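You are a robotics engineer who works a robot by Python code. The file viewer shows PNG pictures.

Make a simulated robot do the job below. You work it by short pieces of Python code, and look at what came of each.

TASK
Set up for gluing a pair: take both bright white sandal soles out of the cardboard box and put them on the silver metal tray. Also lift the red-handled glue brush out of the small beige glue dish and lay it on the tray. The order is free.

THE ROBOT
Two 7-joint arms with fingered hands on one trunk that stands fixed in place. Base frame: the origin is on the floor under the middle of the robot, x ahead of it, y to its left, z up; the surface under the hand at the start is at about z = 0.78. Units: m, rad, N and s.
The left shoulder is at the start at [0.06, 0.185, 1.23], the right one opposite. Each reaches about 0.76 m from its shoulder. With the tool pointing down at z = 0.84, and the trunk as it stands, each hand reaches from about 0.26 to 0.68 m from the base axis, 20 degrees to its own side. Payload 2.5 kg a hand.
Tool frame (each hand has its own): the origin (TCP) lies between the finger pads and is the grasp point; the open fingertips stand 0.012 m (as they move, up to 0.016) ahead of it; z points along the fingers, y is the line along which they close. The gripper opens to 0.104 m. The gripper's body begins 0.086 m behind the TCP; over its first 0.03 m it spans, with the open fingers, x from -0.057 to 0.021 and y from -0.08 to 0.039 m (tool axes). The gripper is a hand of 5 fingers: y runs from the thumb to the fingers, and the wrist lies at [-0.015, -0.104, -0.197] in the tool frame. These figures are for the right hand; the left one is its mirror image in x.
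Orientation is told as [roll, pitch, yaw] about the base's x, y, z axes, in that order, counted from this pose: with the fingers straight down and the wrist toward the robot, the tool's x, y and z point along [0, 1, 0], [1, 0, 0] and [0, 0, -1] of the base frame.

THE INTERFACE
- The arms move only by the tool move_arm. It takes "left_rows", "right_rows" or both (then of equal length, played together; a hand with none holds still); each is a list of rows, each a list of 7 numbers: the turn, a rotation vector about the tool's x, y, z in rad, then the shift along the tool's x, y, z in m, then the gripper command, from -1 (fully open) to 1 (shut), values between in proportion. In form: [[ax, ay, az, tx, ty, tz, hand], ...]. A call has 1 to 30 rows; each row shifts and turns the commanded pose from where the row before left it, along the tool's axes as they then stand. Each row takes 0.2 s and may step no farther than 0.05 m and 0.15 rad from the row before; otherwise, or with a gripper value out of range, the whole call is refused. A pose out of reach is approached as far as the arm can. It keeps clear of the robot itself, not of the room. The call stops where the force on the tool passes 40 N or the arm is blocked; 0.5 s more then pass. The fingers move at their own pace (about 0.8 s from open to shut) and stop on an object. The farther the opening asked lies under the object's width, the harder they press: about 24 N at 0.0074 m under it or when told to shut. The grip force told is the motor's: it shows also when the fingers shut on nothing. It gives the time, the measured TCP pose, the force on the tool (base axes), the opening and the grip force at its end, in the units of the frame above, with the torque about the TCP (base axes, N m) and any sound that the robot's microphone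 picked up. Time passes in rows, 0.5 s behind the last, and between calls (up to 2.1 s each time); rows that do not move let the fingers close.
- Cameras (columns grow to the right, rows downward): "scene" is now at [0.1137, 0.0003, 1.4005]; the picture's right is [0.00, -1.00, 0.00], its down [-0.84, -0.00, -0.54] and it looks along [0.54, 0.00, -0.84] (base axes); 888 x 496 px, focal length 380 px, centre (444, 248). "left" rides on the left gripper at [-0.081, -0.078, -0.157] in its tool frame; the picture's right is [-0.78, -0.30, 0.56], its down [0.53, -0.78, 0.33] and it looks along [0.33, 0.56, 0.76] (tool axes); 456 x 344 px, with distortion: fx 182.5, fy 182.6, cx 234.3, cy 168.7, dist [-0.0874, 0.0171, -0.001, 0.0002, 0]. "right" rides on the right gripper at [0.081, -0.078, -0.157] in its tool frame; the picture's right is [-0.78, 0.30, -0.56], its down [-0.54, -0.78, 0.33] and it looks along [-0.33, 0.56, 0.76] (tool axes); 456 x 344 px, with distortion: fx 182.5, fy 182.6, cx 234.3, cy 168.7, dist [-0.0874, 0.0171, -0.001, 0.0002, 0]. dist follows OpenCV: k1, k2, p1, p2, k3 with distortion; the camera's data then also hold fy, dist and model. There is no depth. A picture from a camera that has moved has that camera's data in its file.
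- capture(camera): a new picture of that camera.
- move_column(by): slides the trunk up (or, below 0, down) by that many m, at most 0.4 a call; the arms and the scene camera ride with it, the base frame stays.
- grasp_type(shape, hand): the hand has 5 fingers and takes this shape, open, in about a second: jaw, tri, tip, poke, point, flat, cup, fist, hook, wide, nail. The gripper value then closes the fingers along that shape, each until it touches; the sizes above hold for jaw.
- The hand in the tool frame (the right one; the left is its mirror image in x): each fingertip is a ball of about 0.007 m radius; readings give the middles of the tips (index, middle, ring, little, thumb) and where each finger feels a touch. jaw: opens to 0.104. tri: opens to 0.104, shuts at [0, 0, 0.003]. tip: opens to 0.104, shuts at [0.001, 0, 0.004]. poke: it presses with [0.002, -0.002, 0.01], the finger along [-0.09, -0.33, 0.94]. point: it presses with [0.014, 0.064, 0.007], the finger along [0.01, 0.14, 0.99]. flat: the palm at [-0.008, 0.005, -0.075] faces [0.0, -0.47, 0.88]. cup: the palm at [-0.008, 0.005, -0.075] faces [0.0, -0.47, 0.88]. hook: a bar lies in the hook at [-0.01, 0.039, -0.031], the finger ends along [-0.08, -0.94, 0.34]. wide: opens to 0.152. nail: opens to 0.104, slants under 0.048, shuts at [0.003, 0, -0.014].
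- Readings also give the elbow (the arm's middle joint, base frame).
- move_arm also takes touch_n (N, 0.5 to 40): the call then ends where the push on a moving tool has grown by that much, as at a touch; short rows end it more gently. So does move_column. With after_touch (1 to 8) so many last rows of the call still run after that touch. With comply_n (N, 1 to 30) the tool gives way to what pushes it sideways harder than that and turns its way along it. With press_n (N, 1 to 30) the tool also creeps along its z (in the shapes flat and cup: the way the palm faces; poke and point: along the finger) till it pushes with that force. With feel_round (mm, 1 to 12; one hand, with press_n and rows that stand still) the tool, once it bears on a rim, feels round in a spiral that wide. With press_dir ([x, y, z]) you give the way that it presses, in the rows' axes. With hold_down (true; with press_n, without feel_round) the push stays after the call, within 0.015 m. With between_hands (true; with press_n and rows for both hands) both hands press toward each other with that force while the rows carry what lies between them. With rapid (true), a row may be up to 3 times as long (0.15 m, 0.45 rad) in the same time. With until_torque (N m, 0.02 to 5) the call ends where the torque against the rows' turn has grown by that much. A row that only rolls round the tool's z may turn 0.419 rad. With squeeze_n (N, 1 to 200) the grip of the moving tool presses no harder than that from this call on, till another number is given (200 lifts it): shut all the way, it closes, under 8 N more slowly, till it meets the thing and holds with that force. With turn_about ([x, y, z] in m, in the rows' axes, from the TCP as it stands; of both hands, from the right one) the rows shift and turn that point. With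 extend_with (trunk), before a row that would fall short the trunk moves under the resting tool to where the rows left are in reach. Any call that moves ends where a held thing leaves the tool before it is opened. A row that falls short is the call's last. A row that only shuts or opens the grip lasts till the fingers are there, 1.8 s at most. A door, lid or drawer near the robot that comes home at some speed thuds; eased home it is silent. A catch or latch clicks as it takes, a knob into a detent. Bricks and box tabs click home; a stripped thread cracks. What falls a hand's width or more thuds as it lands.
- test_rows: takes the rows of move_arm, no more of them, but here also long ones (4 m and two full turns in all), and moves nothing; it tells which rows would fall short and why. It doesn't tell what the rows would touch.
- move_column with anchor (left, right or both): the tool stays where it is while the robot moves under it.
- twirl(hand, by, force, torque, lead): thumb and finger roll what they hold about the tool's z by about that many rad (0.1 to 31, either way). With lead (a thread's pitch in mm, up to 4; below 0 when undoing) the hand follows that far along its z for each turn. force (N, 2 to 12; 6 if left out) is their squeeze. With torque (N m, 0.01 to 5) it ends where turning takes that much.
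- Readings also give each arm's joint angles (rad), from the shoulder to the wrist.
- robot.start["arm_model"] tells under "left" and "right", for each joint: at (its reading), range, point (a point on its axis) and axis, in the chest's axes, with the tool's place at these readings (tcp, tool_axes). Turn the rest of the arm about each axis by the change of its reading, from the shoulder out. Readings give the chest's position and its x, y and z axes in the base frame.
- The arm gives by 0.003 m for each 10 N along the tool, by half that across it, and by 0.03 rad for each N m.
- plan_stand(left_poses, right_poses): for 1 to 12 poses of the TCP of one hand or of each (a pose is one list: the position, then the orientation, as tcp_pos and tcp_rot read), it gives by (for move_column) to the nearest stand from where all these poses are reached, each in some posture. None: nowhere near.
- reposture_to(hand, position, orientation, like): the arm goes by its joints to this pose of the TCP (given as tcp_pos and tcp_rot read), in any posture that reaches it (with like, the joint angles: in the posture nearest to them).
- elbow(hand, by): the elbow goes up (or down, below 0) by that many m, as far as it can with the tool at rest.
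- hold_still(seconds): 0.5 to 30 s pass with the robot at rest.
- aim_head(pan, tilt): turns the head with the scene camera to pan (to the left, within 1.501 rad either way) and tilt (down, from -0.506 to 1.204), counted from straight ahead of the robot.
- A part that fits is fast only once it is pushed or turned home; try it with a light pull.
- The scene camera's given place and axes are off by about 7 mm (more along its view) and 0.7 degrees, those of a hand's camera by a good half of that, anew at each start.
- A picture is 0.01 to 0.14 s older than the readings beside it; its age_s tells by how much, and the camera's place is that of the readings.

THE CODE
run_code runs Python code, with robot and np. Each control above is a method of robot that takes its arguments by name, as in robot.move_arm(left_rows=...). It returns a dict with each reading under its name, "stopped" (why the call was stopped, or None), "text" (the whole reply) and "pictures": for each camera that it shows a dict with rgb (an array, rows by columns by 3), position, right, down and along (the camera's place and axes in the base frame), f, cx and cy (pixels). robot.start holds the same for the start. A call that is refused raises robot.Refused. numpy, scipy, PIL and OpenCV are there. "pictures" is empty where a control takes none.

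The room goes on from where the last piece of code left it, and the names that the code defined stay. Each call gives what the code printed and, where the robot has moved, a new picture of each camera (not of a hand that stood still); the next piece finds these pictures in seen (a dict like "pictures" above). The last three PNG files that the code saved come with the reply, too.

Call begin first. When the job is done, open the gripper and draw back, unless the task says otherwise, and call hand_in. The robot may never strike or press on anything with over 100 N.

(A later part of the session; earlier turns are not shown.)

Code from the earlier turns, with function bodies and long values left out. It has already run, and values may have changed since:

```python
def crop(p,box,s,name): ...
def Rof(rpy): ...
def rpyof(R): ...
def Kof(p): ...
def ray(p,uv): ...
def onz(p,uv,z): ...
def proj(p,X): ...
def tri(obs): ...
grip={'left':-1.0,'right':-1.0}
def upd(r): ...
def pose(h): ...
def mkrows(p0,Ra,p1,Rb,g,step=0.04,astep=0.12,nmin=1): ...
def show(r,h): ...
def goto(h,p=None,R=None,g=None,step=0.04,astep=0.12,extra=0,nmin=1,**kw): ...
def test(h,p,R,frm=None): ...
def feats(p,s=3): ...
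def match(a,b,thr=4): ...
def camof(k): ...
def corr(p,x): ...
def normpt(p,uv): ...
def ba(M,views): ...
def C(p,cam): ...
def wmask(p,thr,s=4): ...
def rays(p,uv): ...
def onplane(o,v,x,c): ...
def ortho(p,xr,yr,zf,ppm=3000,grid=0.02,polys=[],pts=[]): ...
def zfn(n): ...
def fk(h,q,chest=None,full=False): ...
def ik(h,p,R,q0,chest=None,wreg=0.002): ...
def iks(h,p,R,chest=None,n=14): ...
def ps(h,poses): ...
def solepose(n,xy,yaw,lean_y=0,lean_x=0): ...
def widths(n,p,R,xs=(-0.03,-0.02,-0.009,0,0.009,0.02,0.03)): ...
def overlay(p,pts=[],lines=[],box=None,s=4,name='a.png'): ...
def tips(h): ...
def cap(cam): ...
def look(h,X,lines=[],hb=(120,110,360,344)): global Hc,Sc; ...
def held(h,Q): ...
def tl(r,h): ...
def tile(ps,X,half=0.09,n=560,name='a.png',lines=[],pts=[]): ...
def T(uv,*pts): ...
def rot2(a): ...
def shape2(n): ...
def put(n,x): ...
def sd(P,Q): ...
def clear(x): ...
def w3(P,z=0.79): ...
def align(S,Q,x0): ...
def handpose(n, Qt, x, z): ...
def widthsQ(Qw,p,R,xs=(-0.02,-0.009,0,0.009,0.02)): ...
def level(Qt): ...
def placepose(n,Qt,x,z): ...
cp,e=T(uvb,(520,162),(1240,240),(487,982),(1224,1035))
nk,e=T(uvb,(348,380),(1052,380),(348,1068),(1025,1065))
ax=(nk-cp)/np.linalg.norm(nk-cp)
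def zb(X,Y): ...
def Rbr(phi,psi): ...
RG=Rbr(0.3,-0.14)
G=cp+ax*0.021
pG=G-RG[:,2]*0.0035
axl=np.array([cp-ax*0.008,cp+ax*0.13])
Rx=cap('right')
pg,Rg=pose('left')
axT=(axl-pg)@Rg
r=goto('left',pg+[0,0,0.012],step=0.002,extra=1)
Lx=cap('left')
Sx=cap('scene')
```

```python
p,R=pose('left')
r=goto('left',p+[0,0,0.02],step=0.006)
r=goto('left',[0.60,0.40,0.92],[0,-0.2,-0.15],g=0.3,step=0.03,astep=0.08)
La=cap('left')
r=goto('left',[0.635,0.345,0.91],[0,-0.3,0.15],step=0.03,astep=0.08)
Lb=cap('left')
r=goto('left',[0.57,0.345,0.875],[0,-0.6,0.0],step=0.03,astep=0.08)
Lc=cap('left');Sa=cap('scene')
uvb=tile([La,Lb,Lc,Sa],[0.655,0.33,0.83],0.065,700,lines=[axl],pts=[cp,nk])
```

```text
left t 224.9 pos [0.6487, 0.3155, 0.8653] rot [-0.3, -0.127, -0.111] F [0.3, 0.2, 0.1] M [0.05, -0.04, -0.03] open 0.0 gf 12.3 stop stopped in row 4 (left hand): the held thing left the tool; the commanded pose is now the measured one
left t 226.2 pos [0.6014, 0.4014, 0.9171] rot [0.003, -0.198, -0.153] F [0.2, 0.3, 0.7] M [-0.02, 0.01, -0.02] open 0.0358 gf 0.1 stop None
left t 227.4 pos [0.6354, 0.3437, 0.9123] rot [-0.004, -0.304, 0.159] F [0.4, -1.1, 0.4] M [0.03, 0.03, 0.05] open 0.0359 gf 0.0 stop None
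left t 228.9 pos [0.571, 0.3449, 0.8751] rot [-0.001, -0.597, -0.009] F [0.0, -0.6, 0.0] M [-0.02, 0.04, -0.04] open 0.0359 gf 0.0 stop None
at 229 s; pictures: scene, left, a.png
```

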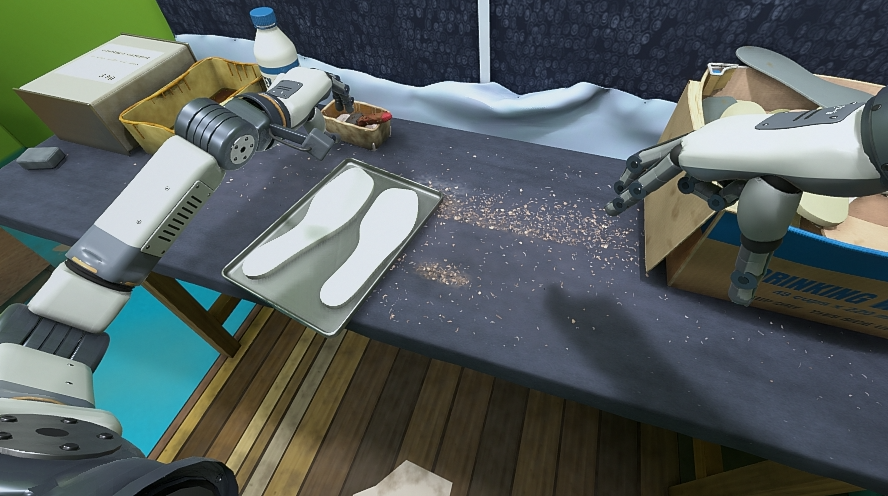

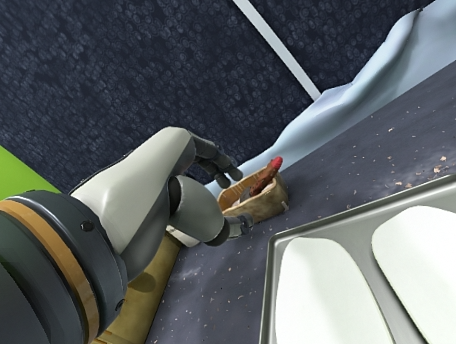

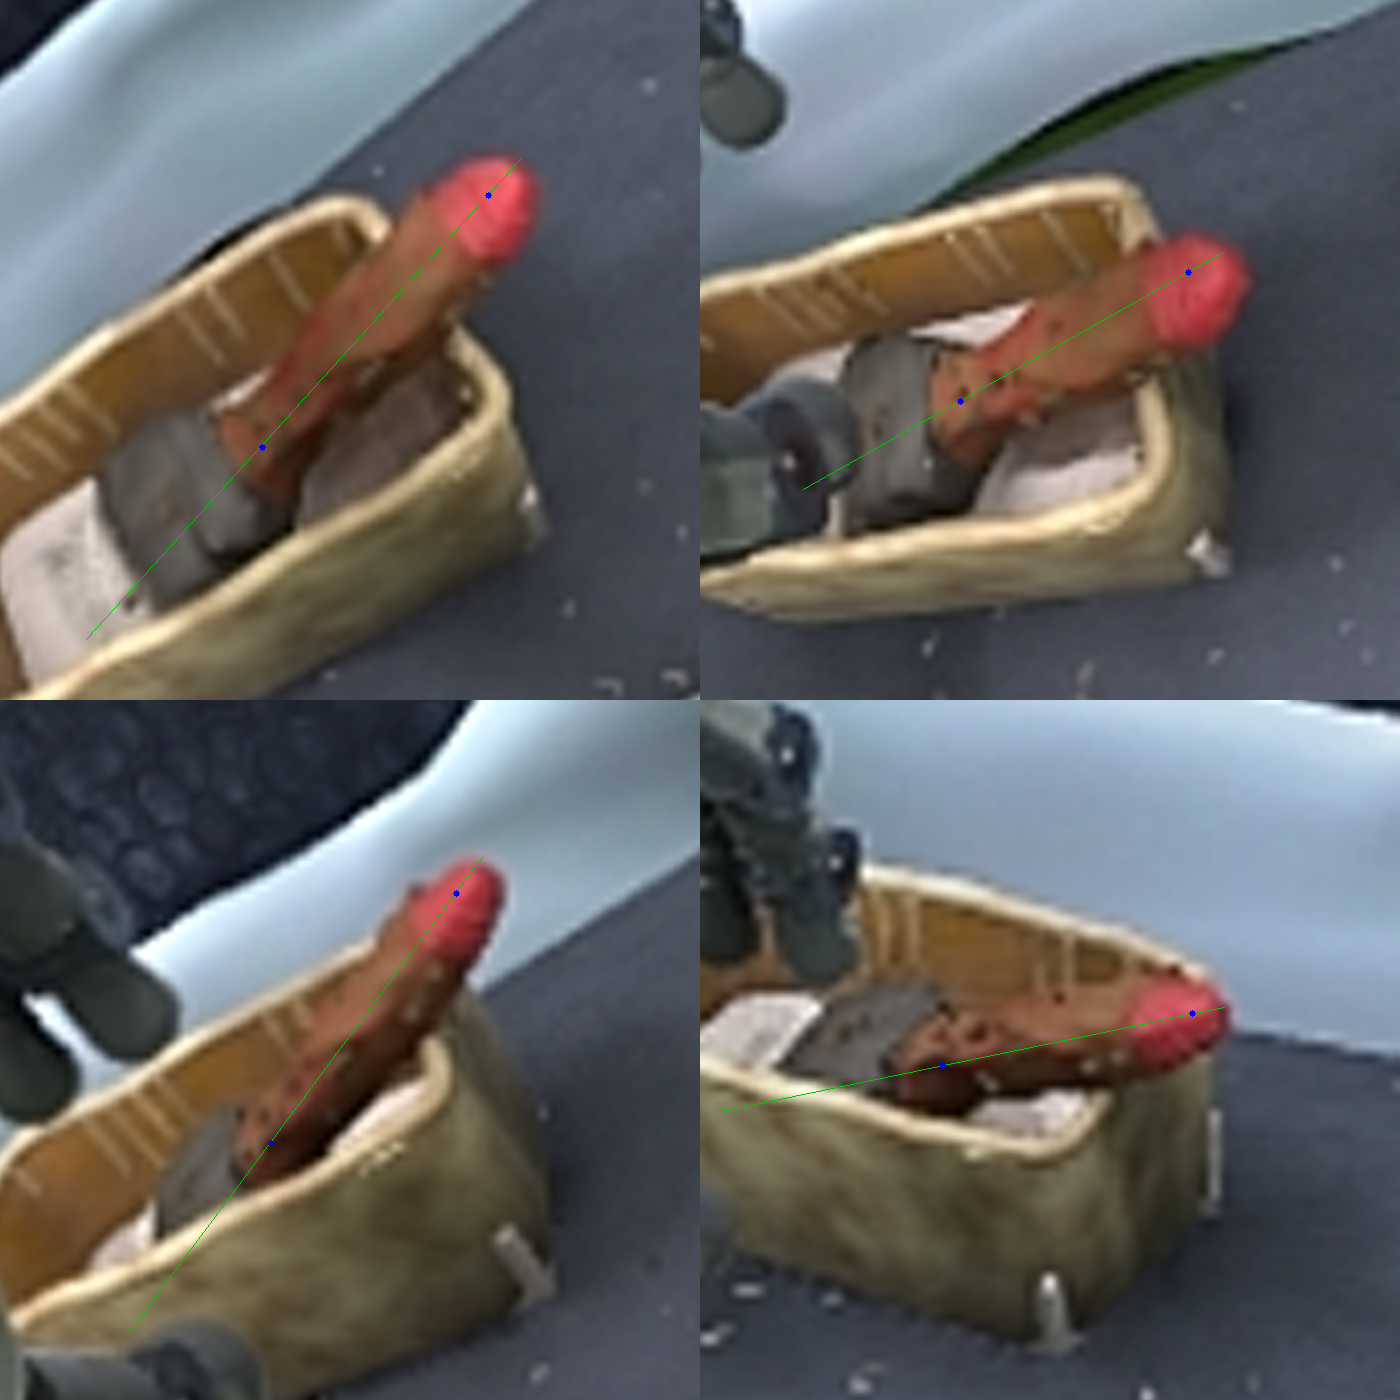

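```python
axl=axl+[-0.001,0,-0.001]
RG=Rbr(0.40,-0.18);G=cp+ax*0.0115+[-0.001,0,-0.001];pG=G-RG[:,2]*0.0015;print(pG,rpyof(RG))
q,e=ik('left',pG,RG,np.array([1.25,.56,-.34,.57,1.08,-1.19,-.38]));print(q,e)
r=goto('left',[0.60,0.33,0.91],[-0.2,-0.3,-0.1],step=0.025,astep=0.08)
r=goto('left',pG-RG[:,2]*0.04,RG,g=0.38,step=0.02,astep=0.06)
r=goto('left',pG-RG[:,2]*0.014,RG,step=0.005,touch_n=2)
r=goto('left',pG,RG,step=0.001,touch_n=1.6);tl(r,'left');print(r['left_joint angles'])
print((pose('left')[0]-pG)@RG,tips('left')[[0,1,4]])
Lx=cap('left');Sx=cap('scene');Rx=cap('right')
uvb=tile([Lx,Sx],G,0.06,700,lines=[axl],pts=list(tips('left')[[0,1,4]])+[G])
```

```text
[0.6482 0.3069 0.844 ] [-0.4059 -0.1657 -0.0826]
[ 1.1531  0.5526 -0.2762  0.6092  1.1484 -1.1435 -0.3711] 9.8561483754815e-06
left t 230.2 pos [0.6004, 0.3312, 0.9109] rot [-0.198, -0.298, -0.103] F [-0.6, 0.4, 0.4] M [0.03, 0.01, -0.02] open 0.0359 gf 0.1 stop None
left t 231.6 pos [0.6421, 0.3222, 0.8798] rot [-0.41, -0.166, -0.081] F [0.3, -0.5, -0.8] M [0.0, -0.01, 0.0] open 0.0308 gf 0.0 stop None
left t 233.2 pos [0.6469, 0.3123, 0.8557] rot [-0.408, -0.168, -0.079] F [0.4, 0.1, 0.8] M [0.03, 0.03, 0.0] open 0.0308 gf 0.0 stop None
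left t 236.2 pos [0.648, 0.3086, 0.8448] rot [-0.399, -0.164, -0.082] F [0.7, 0.1, -0.6] M [-0.01, 0.01, 0.0] open 0.0308 gf 0.0 stop None
['left_fingertips: [[-0.0087, 0.0233, 0.0033], [0.0093, 0.0233, 0.004], [0.0254, -0.0072, -0.0555], [0.036, -0.008, -0.0626], [0.0003, -0.0238, 0.0036]]']
[1.164, 0.593, -0.407, 0.625, 1.253, -1.108, -0.344]
[ 0.0012 -0.0003 -0.0014] [[0.6701 0.2975 0.8489]
 [0.6727 0.3136 0.8414]
 [0.6251 0.3094 0.8375]]
at 236 s; pictures: scene, left, a.png
```

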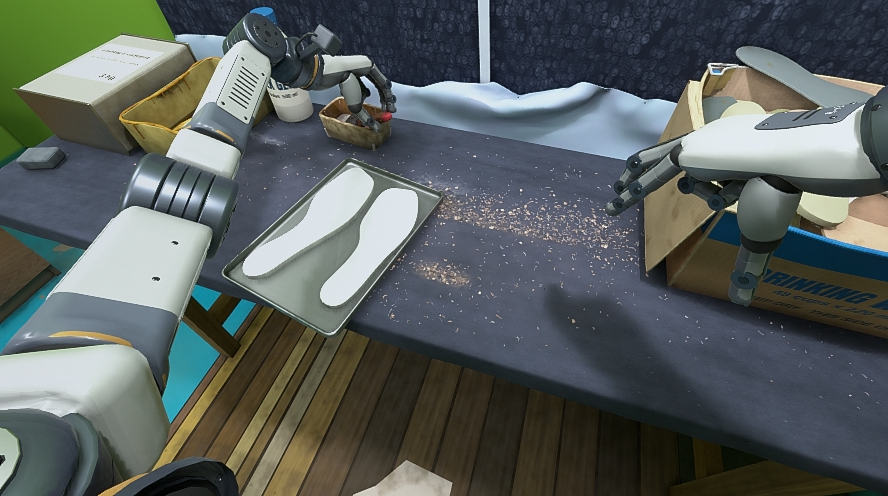

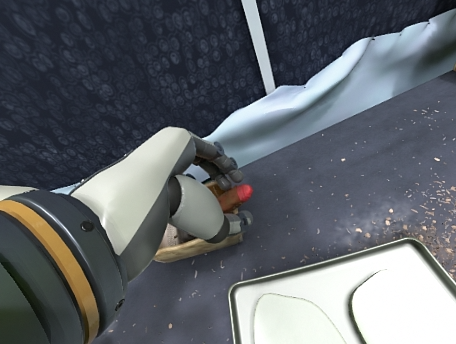

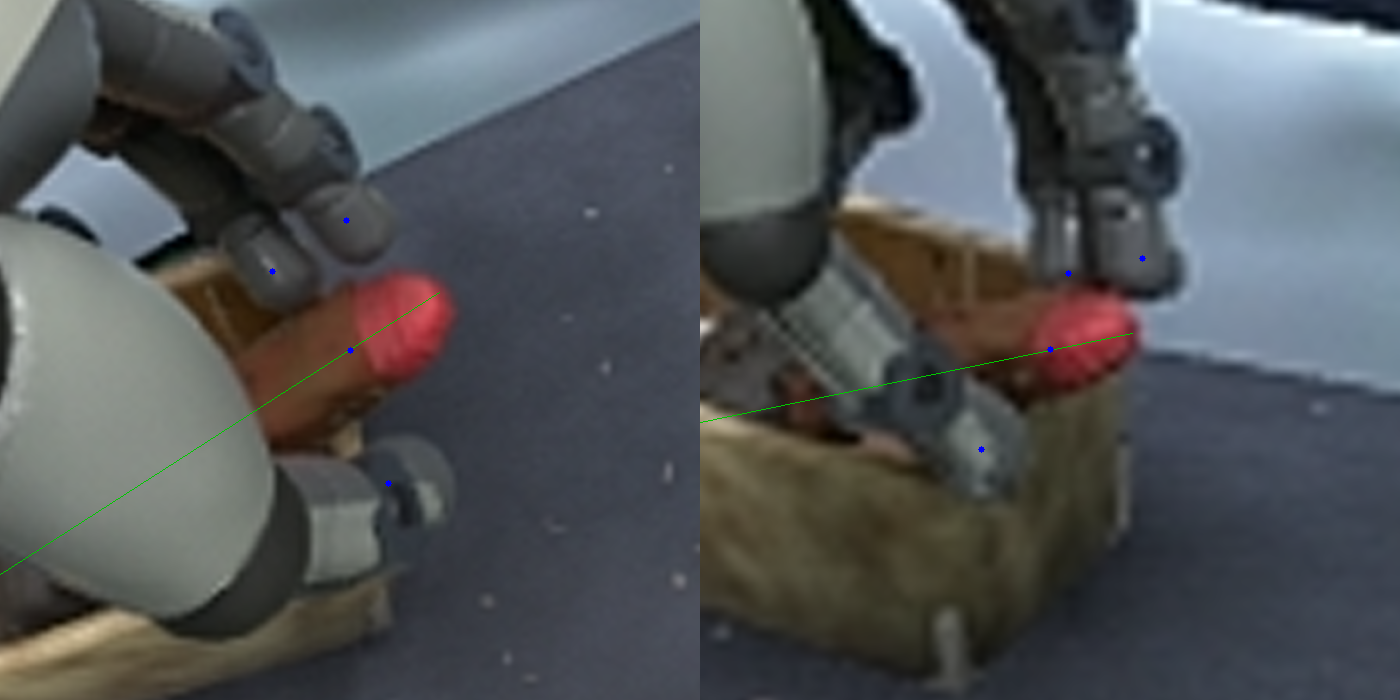

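```python
r=upd(robot.move_arm(left_rows=[[0,0,0,0,0,0.0007,0.38]]*3,touch_n=1.6));show(r,'left');tl(r,'left')
print((pose('left')[0]-pG)@RG)
grip['left']=1.0
r=upd(robot.move_arm(left_rows=[[0,0,0,0,0,0,g] for g in (0.46,0.54,0.62,0.75,1,1,1,1)],squeeze_n=12));show(r,'left');tl(r,'left')
for i in range(3):
    r=upd(robot.hold_still(seconds=0.5));print(r['left_force'],r['left_touch'])
print((pose('left')[0]-pG)@RG)
Lx=cap('left');Sx=cap('scene')
uvb=tile([Lx,Sx],G,0.06,700,lines=[axl],pts=list(tips('left')[[0,1,4]])+[G])
```

```text
left t 237.1 pos [0.6475, 0.3083, 0.8422] rot [-0.399, -0.164, -0.082] F [-0.4, 0.4, 0.1] M [-0.01, 0.0, -0.01] open 0.0308 gf 0.1 stop None
['left_fingertips: [[-0.0087, 0.0233, 0.0033], [0.0093, 0.0233, 0.004], [0.0254, -0.0072, -0.0555], [0.036, -0.008, -0.0626], [0.0003, -0.0238, 0.0036]]']
[ 0.0019 -0.0012  0.001 ]
left t 239.3 pos [0.6473, 0.3079, 0.8429] rot [-0.399, -0.166, -0.082] F [0.7, -1.0, 0.6] M [0.01, -0.04, -0.02] open 0.0175 gf 12.1 stop None
['left_fingertips: [[-0.0077, 0.0153, 0.0039], [0.009, 0.017, 0.0042], [0.025, -0.0055, -0.0647], [0.0368, -0.0065, -0.0702], [-0.0012, -0.0129, 0.0025]]', 'left_touch: [[-0.0074, 0.0103, 0.0012], [0.0089, 0.012, 0.0038], -, -, [0.0001, -0.0078, 0.0031]]']
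[-0.8, -0.4, 1.3] [[-0.0076, 0.01, 0.0023], [0.0082, 0.0121, 0.0047], None, None, [-0.0004, -0.0073, 0.0015]]
[0.6, -1.4, 1.5] [[-0.0079, 0.0098, 0.0021], [0.0093, 0.012, 0.0045], None, None, [-0.0002, -0.009, 0.0019]]
[0.1, -0.8, 1.3] [[-0.0082, 0.0099, 0.003], [0.008, 0.0118, 0.0042], None, None, [0.0004, -0.008, 0.002]]
[ 0.0013 -0.0013  0.0006]
at 241 s; pictures: scene, left, a.png
```

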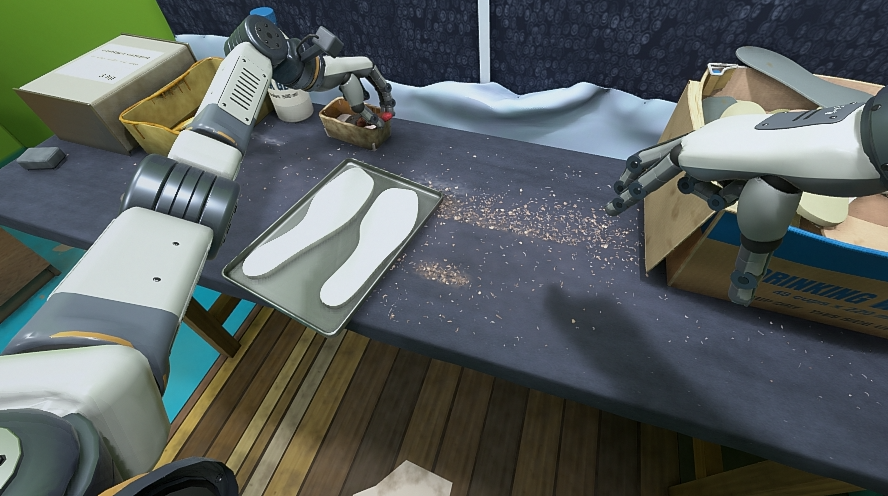

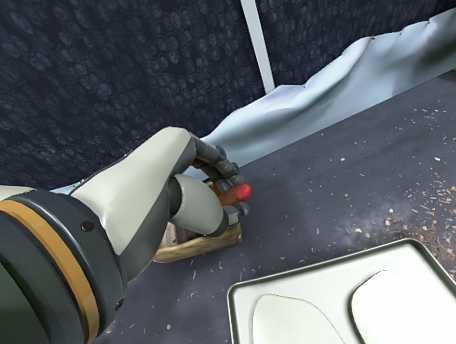

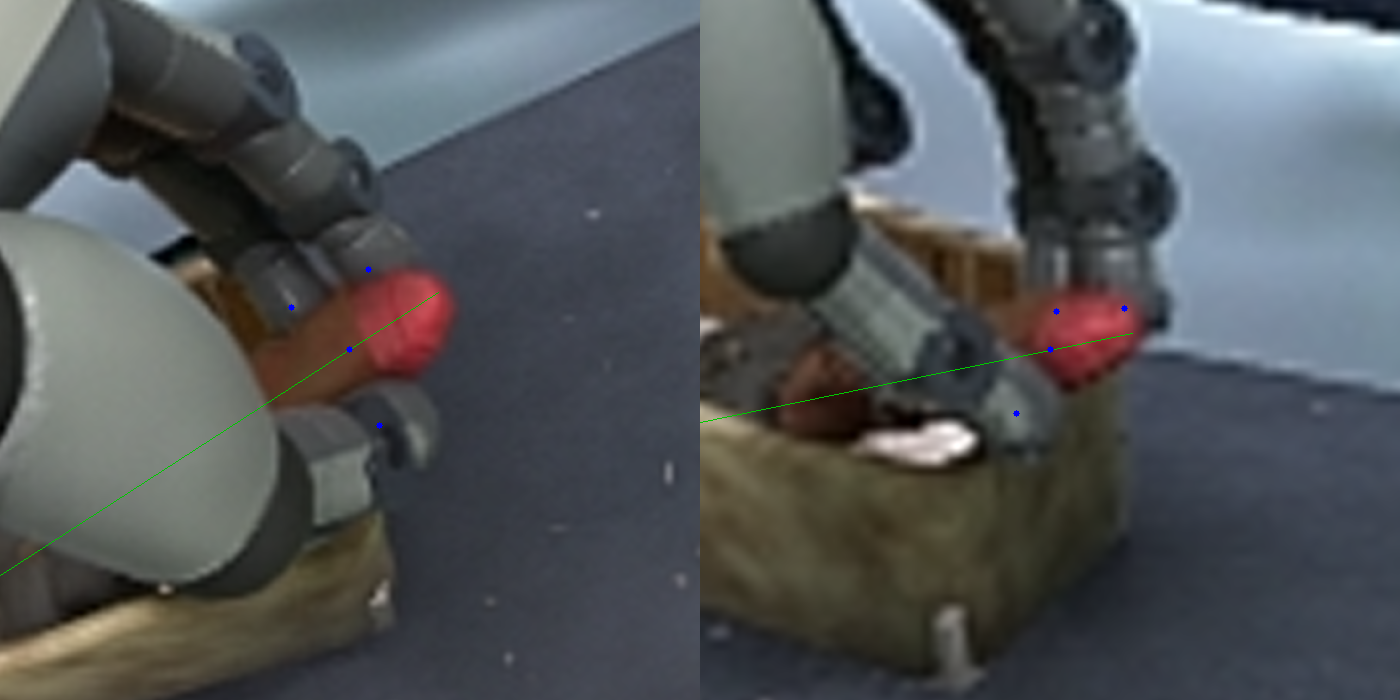

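```python
pg,Rg=pose('left');axT=(axl-pg)@Rg
r=goto('left',pg+[0,0,0.003],step=0.001,squeeze_n=20,extra=1);tl(r,'left')
r=goto('left',pg+[0,-0.002,0.018],step=0.002,extra=1);tl(r,'left')
Lx=cap('left');Sx=cap('scene');Rx=cap('right')
uvb=tile([Lx,Sx,Rx],G+[0,0.04,0],0.09,700,'b.png',lines=[held('left',axT)],pts=list(tips('left')[[0,1,4]]))
```

```text
left t 242.0 pos [0.6477, 0.3077, 0.845] rot [-0.399, -0.164, -0.082] F [-0.5, -0.9, 0.2] M [0.02, 0.04, -0.01] open 0.0159 gf 14.2 stop None
['left_fingertips: [[-0.0083, 0.0138, 0.0024], [0.0098, 0.0164, 0.0041], [0.0254, -0.004, -0.0649], [0.0368, -0.0065, -0.0702], [0.0, -0.0132, 0.0022]]', 'left_touch: [[-0.0081, 0.0103, 0.0024], [0.0085, 0.0125, 0.0042], -, -, [-0.0001, -0.008, 0.0022]]']
left t 244.1 pos [0.6481, 0.3066, 0.8612] rot [-0.399, -0.164, -0.082] F [-0.7, -0.1, -0.4] M [-0.04, -0.01, 0.01] open 0.016 gf 14.3 stop None
['left_fingertips: [[-0.0083, 0.0138, 0.0024], [0.01, 0.0165, 0.0038], [0.0254, -0.004, -0.0649], [0.0368, -0.0065, -0.0702], [0.0, -0.0132, 0.0022]]', 'left_touch: [[-0.0088, 0.01, 0.002], [0.0087, 0.0123, 0.0027], -, -, [-0.0007, -0.0077, 0.0019]]']
at 244 s; pictures: scene, left, b.png
```

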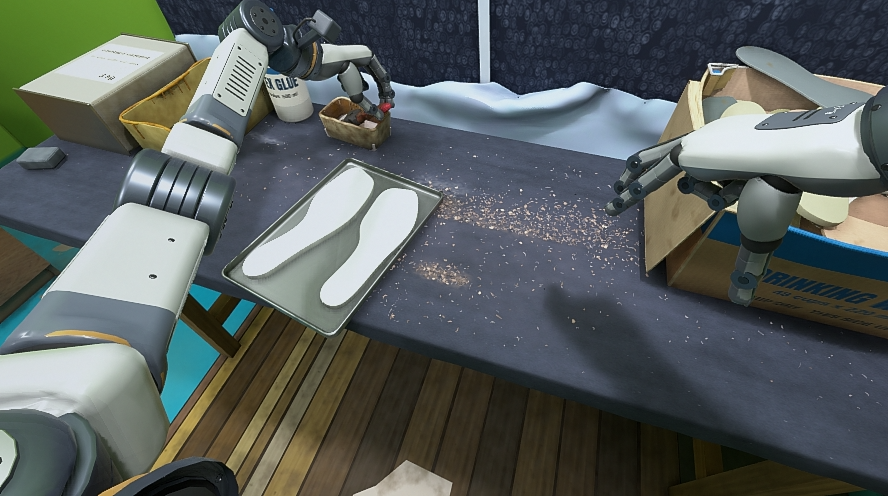

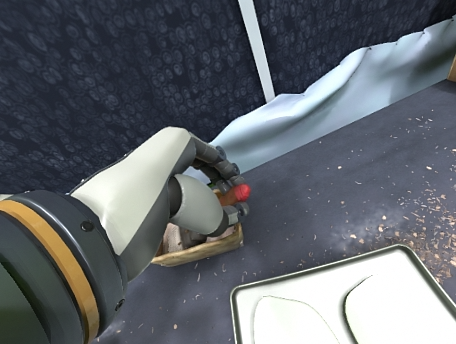

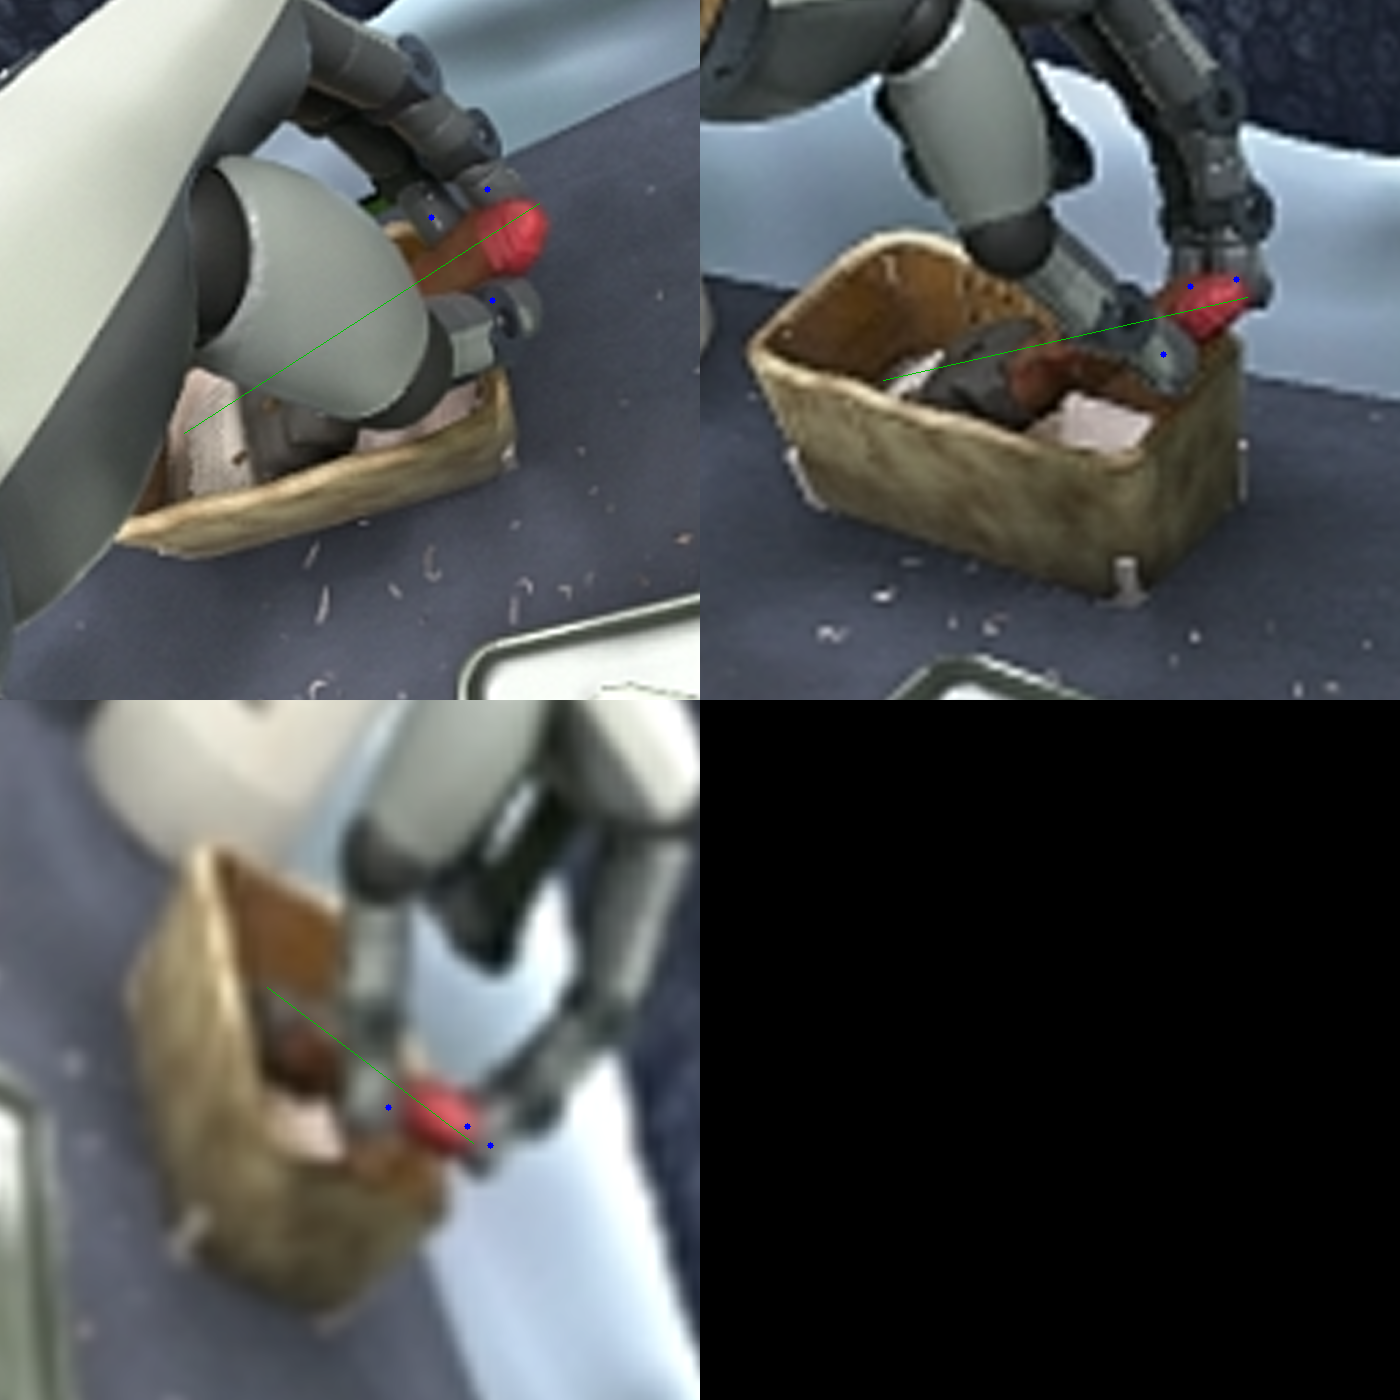

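```python
Lp,Sp=Lx,Sx
p,R=pose('left')
r=goto('left',p+[0,0,0.016],step=0.002,extra=1);tl(r,'left')
Lx=cap('left');Sx=cap('scene');Rx=cap('right')
uvb=tile([Lx,Sx,Rx,Sp],G+[0,0.04,0],0.09,700,'b.png',lines=[held('left',axT)],pts=list(tips('left')[[0,1,4]]))
```

```text
left t 246.2 pos [0.6488, 0.3055, 0.8773] rot [-0.399, -0.164, -0.082] F [-1.0, -0.1, 0.4] M [-0.01, -0.02, 0.02] open 0.0161 gf 13.7 stop None
['left_fingertips: [[-0.0083, 0.0138, 0.0024], [0.01, 0.0165, 0.0038], [0.0254, -0.004, -0.0649], [0.0368, -0.0065, -0.0702], [0.0, -0.0132, 0.0022]]', 'left_touch: [[-0.0079, 0.0098, 0.0025], [0.0085, 0.0121, 0.0039], -, -, [0.0002, -0.0081, 0.0019]]']
at 246 s; pictures: scene, left, b.png
```

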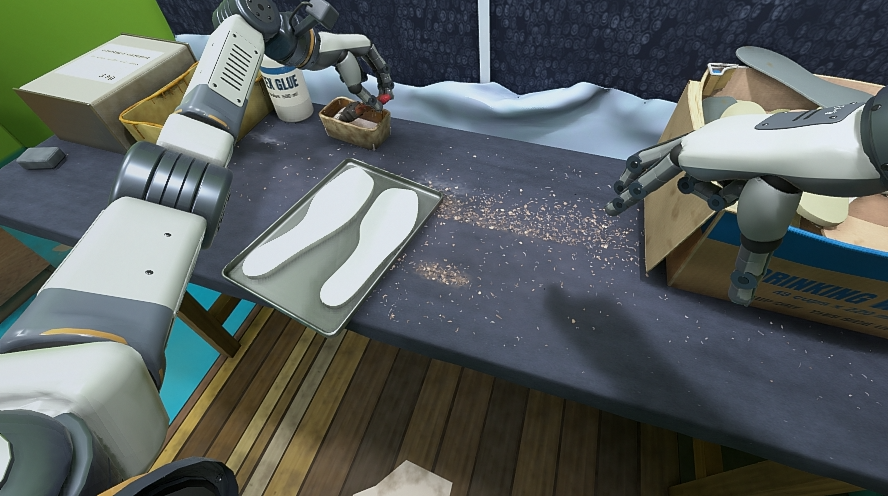

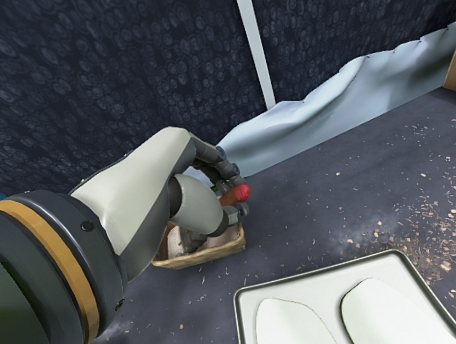

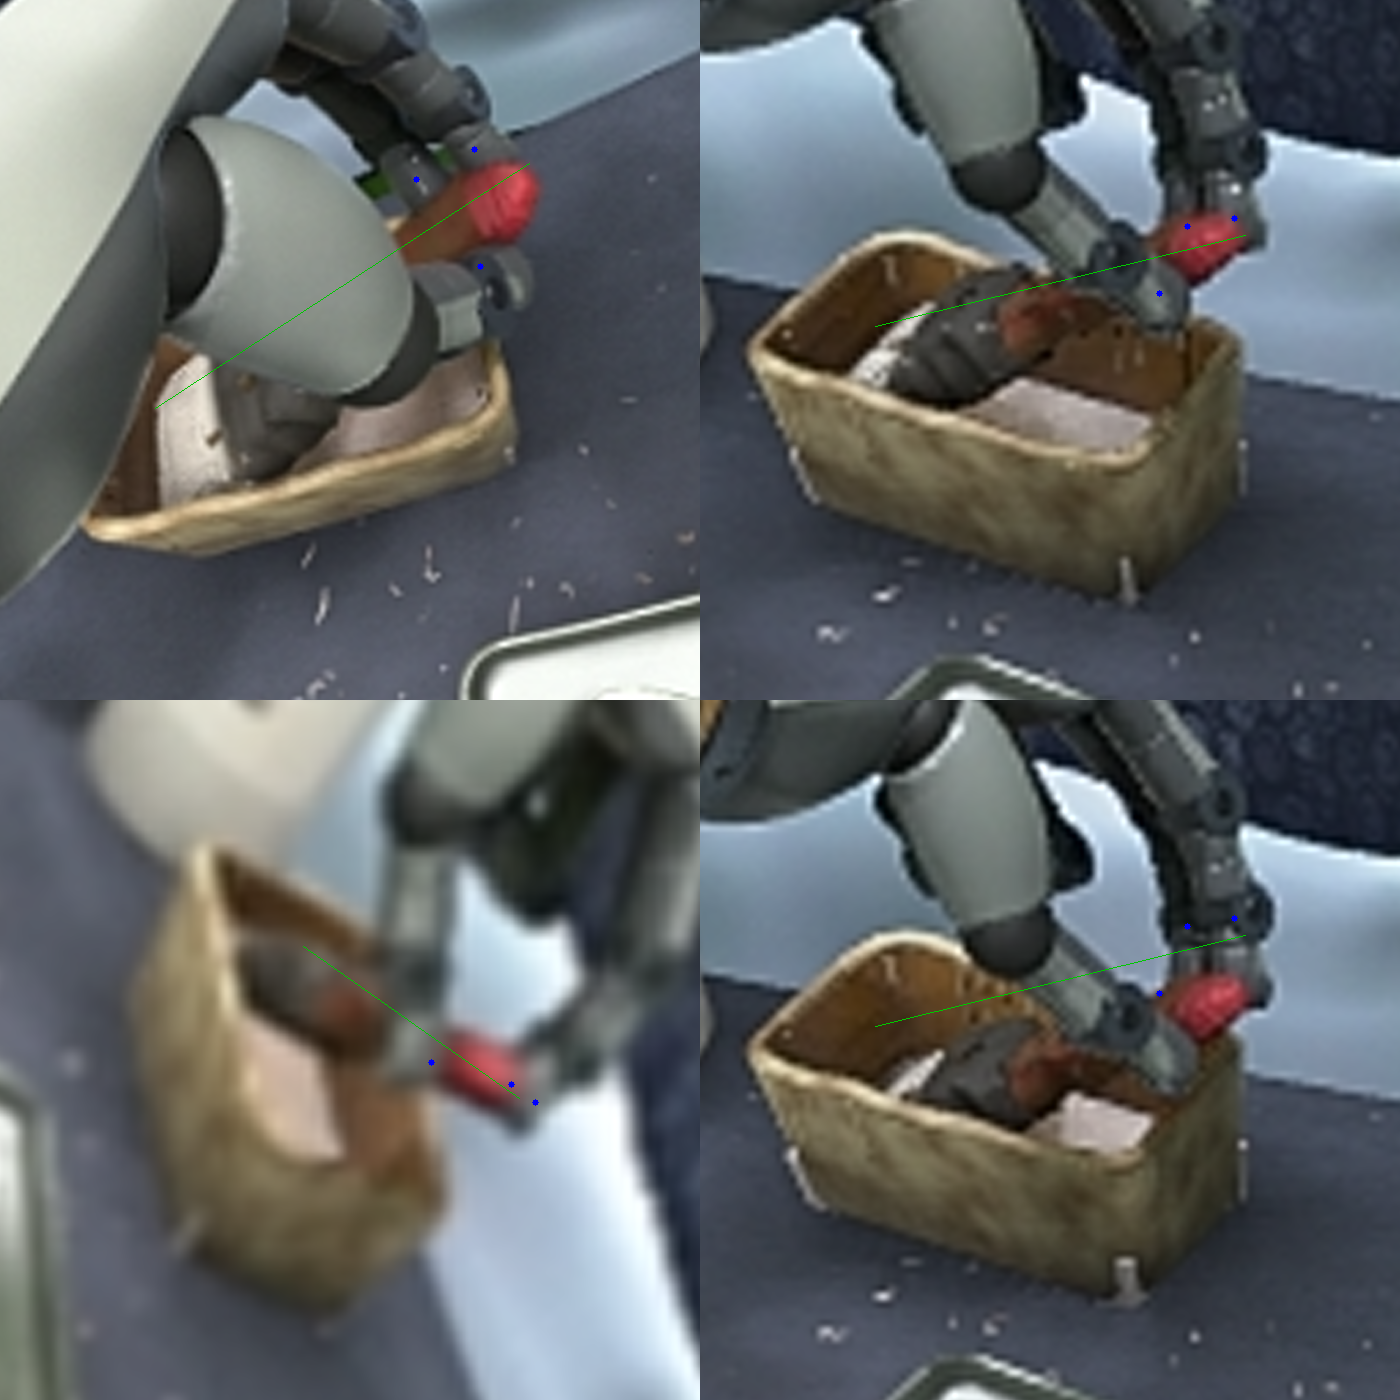

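```python
Lp,Sp=Lx,Sx
p,R=pose('left')
r=goto('left',p+[0.004,-0.004,0.02],step=0.003);
r=goto('left',p+[0.002,-0.008,0.052],step=0.004,extra=1);tl(r,'left');print(r['left_joint angles'])
Lx=cap('left');Sx=cap('scene');Rx=cap('right')
uvb=tile([Lx,Sx,Rx],held('left',axT).mean(0),0.1,700,'b.png',lines=[held('left',axT)],pts=list(tips('left')[[0,1,4]]))
```

```text
left t 247.9 pos [0.6514, 0.3025, 0.8972] rot [-0.399, -0.163, -0.082] F [0.8, -0.7, -0.2] M [-0.02, 0.05, 0.03] open 0.016 gf 13.9 stop None
left t 250.0 pos [0.6527, 0.2959, 0.9302] rot [-0.399, -0.164, -0.08] F [-0.1, 0.0, -0.3] M [-0.02, 0.0, 0.02] open 0.016 gf 14.3 stop None
['left_fingertips: [[-0.0083, 0.0138, 0.0024], [0.0091, 0.0161, 0.0039], [0.0254, -0.004, -0.0649], [0.0368, -0.0065, -0.0702], [0.0005, -0.0133, 0.0012]]', 'left_touch: [[-0.0066, 0.0105, 0.0009], [0.0096, 0.0121, 0.0038], -, -, [0.0005, -0.0094, 0.0026]]']
[1.344, 0.583, -0.44, 0.648, 1.18, -1.241, -0.208]
at 250 s; pictures: scene, left, b.png
```

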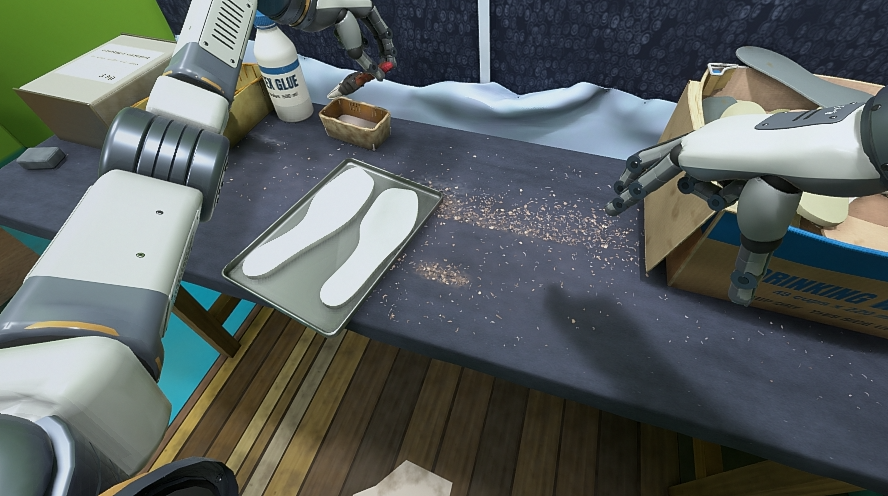

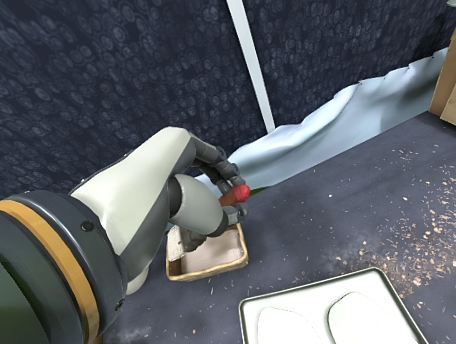

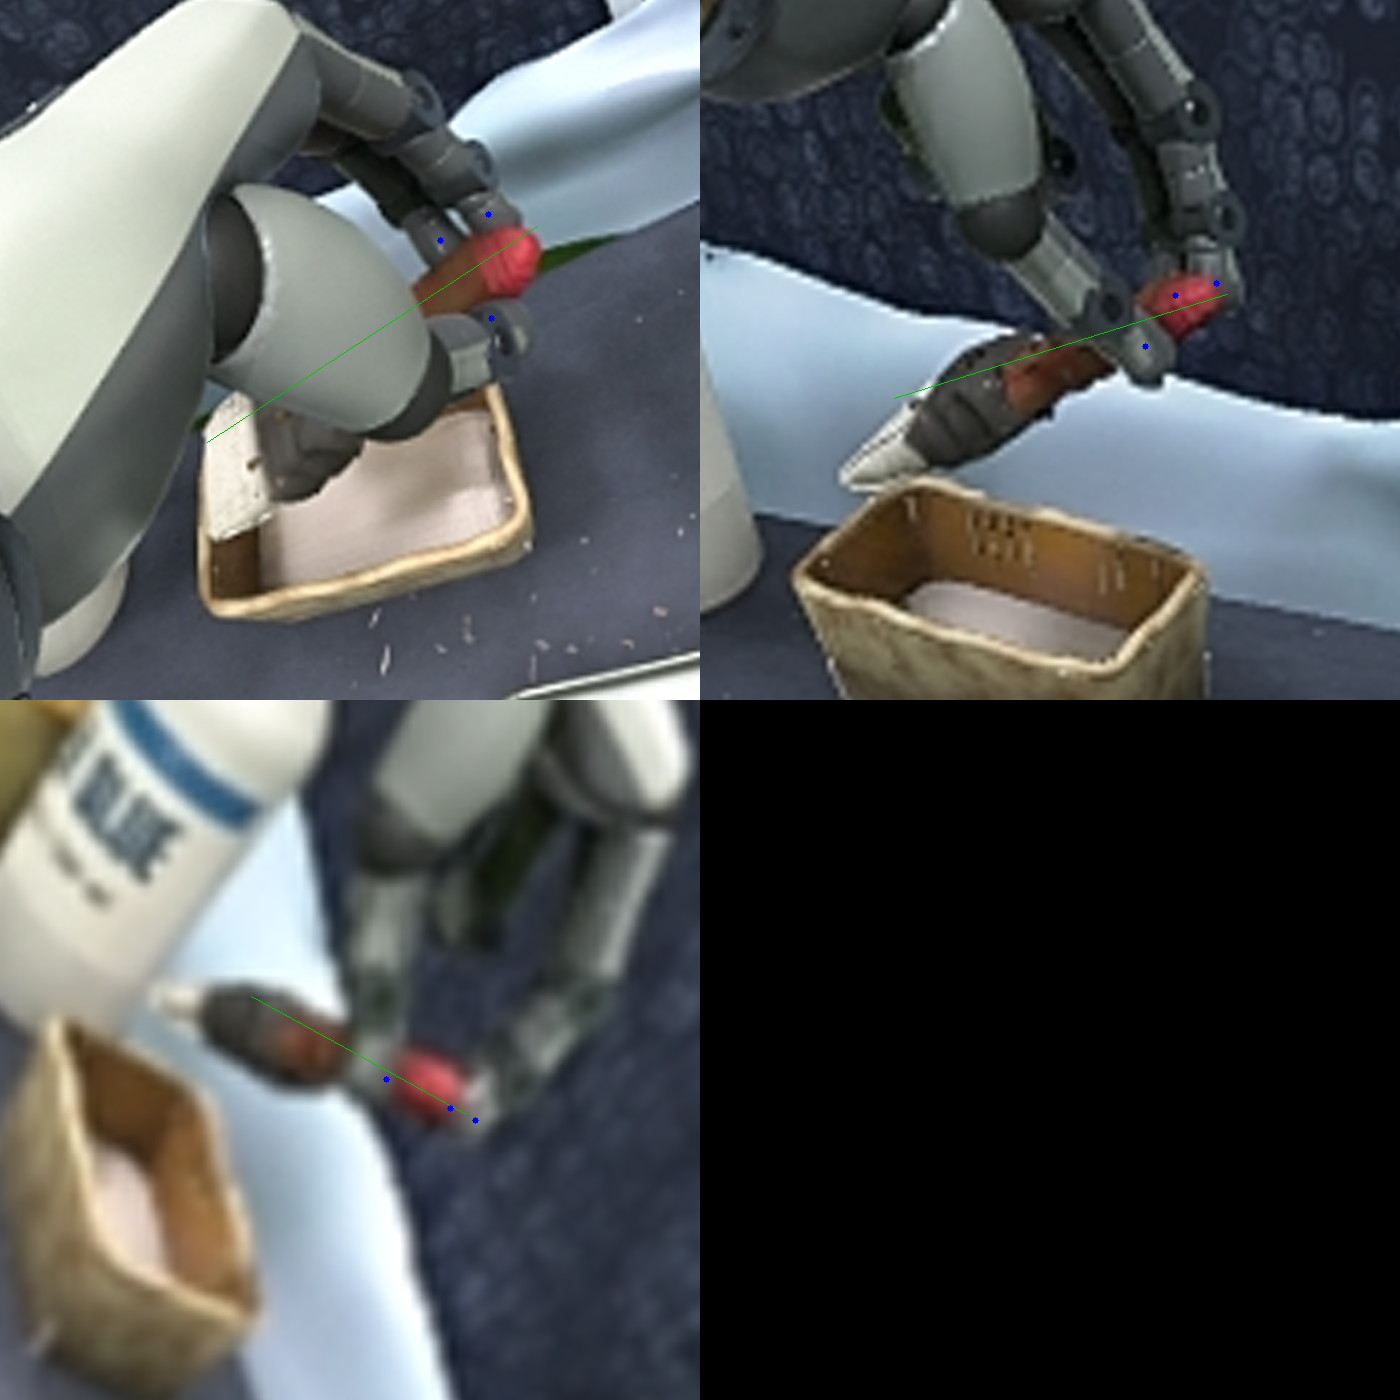

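```python
p,R=pose('left')
bc,e=T(uvb,(512,260),(1185,297),(432,1085));print('cap',bc,e)
b1,e=T(uvb,(215,538),(843,482));print('bristle near',b1,e)
f1,e=T(uvb,(276,498),(912,447));print('ferrule near',f1,e)
b2,e=T(uvb,(205,425),(903,405));print('bristle far',b2,e)
sp,e=T(uvb,(254,463),(915,402));print('spot',sp,e)
for n,X in (('cap',bc),('b1',b1),('f1',f1),('b2',b2),('sp',sp)): print(n,(X-p)@R,np.linalg.norm(X-bc))
print(axT)
```

```text
cap [0.6454 0.2865 0.9376] 1.0
bristle near [0.6456 0.4088 0.8642] 0.2
ferrule near [0.6405 0.3781 0.8835] 0.1
bristle far [0.6826 0.4056 0.8701] 0.3
spot [0.6491 0.3793 0.8926] 0.1
cap [-0.0124 -0.0053 -0.0038] 0.0
b1 [ 0.1275 -0.0266  0.0141] 0.14260679356255657
f1 [ 0.0913 -0.0261  0.0082] 0.10648929775041932
b2 [0.1274 0.0109 0.0144] 0.1418697528250791
sp [ 0.0901 -0.0163  0.0004] 0.10316204424851382
[[-0.0208  0.0014  0.    ]
 [ 0.117   0.0006  0.0066]]
at 250 s; pictures: none, as the robot has not moved
```

```python
aT=np.array([0.1275,-0.010,0.012]);aT/=np.linalg.norm(aT)
g0=np.array([0,0.002,0.002])
sT=np.cross([0,0,1],aT);sT/=np.linalg.norm(sT);nT=np.cross(aT,sT)
BT=np.array([g0+aT*a+sT*b for a,b in [(-.02,0),(-.014,.009),(.045,.011),(.06,.021),(.128,.021),(.128,-.021),(.06,-.021),(.045,-.011),(-.014,-.009)]])
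def brushR(azim,slope):
    d=np.array([np.cos(azim)*np.cos(slope),np.sin(azim)*np.cos(slope),-np.sin(slope)])
    s=np.array([np.sin(azim),-np.cos(azim),0]);n=np.cross(d,s)
    return np.stack([d,s,n],1)@np.stack([aT,sT,nT],1).T
r=goto('left',[0.52,0.28,0.93],brushR(np.radians(95),0.45),step=0.012,astep=0.03);tl(r,'left')
r=upd(robot.move_column(by=0.15,anchor='left'));show(r,'left');tl(r,'left');print(r['chest position'],r['left_joint angles'])
RF=brushR(np.radians(168),0.07);print(rpyof(RF))
test('left',[0.4215,0.278,0.85],brushR(np.radians(168),0.25))
test('left',[0.4215,0.278,0.802],RF)
```

```text
left t 252.9 pos [0.5199, 0.2814, 0.929] rot [-0.356, -0.027, 0.012] F [0.5, 0.8, 0.5] M [-0.05, 0.0, -0.02] open 0.0166 gf 14.0 stop None
['left_fingertips: [[-0.0083, 0.0132, 0.0026], [0.0091, 0.0161, 0.0039], [0.0254, -0.004, -0.0649], [0.0368, -0.0065, -0.0702], [0.0005, -0.0133, 0.0012]]', 'left_touch: [[-0.0075, 0.0091, 0.001], [0.0083, 0.0118, 0.0033], -, -, [-0.0001, -0.0088, 0.0013]]']
left t 255.6 pos [0.5185, 0.2807, 0.9286] rot [-0.355, -0.024, 0.011] F [-1.1, -0.1, 0.1] M [-0.02, 0.02, -0.01] open 0.0166 gf 14.1 stop None
['left_fingertips: [[-0.0083, 0.0132, 0.0026], [0.0091, 0.0161, 0.0039], [0.0254, -0.004, -0.0649], [0.0368, -0.0065, -0.0702], [0.0005, -0.0133, 0.0012]]', 'left_touch: [[-0.0073, 0.0091, 0.0012], [0.009, 0.0108, 0.0043], -, -, [-0.0001, -0.0093, 0.0022]]']
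[-0.0003, -0.0006, 1.1934] [0.513, 0.962, -0.37, 1.58, 1.189, -1.042, 0.323]
[0.0235 0.0018 1.2831]
every row is in reach
left fingertips at the last pose, as now bent (base frame): [[0.434, 0.288, 0.849], [0.418, 0.296, 0.845], [0.387, 0.283, 0.911], [0.374, 0.285, 0.914], [0.418, 0.265, 0.848]]
every row is in reach
left fingertips at the last pose, as now bent (base frame): [[0.433, 0.288, 0.799], [0.418, 0.296, 0.799], [0.398, 0.281, 0.868], [0.386, 0.282, 0.873], [0.418, 0.264, 0.8]]
at 256 s; pictures: scene, right, left
```

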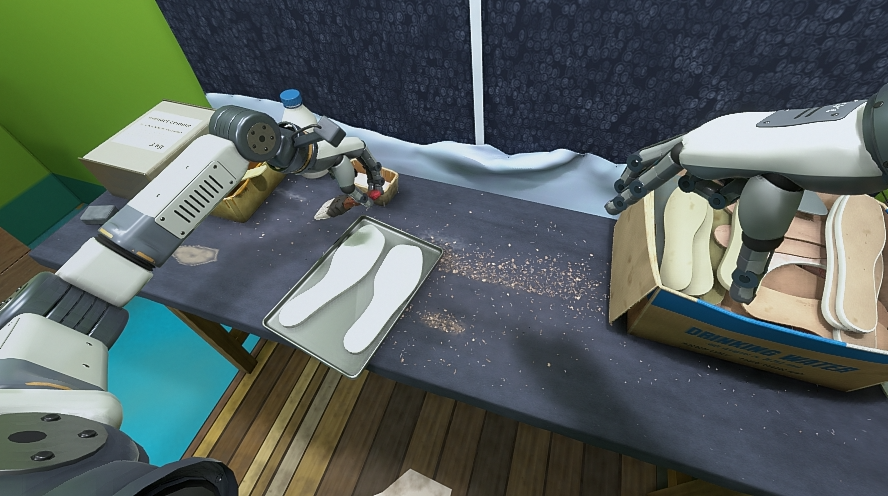

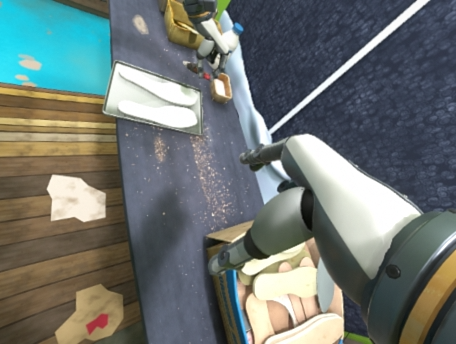

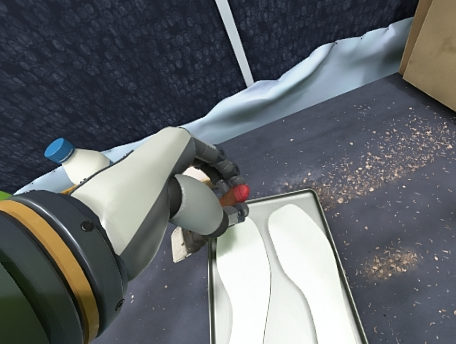

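```python
r=goto('left',[0.46,0.275,0.89],brushR(np.radians(145),0.35),step=0.012,astep=0.06)
r=goto('left',[0.4215,0.278,0.845],brushR(np.radians(168),0.15),step=0.01,astep=0.05,extra=1);tl(r,'left');print(r['left_joint angles'])
Lx=cap('left');Sx=cap('scene');Rx=cap('right')
uvb=tile([Lx,Sx,Rx],held('left',BT).mean(0),0.11,700,'b.png',lines=[held('left',BT)],pts=list(tips('left')[[0,1,4]]))
```

```text
left t 259.0 pos [0.4603, 0.2755, 0.8908] rot [-0.259, -0.018, 0.892] F [0.2, 0.8, -0.3] M [-0.01, 0.03, 0.04] open 0.0166 gf 14.1 stop None
left t 261.3 pos [0.422, 0.2777, 0.8452] rot [-0.055, -0.006, 1.278] F [-0.2, -0.7, 0.1] M [-0.02, -0.02, 0.01] open 0.0166 gf 14.6 stop None
['left_fingertips: [[-0.0083, 0.0132, 0.0026], [0.0091, 0.0161, 0.0039], [0.0254, -0.004, -0.0649], [0.0368, -0.0065, -0.0702], [-0.0005, -0.0136, 0.0032]]', 'left_touch: [[-0.0069, 0.0094, 0.001], [0.0091, 0.0111, 0.0041], -, -, [-0.0005, -0.0092, 0.0023]]']
[0.358, 0.595, -0.55, 1.887, 0.031, -1.955, 1.723]
at 261 s; pictures: scene, left, b.png
```

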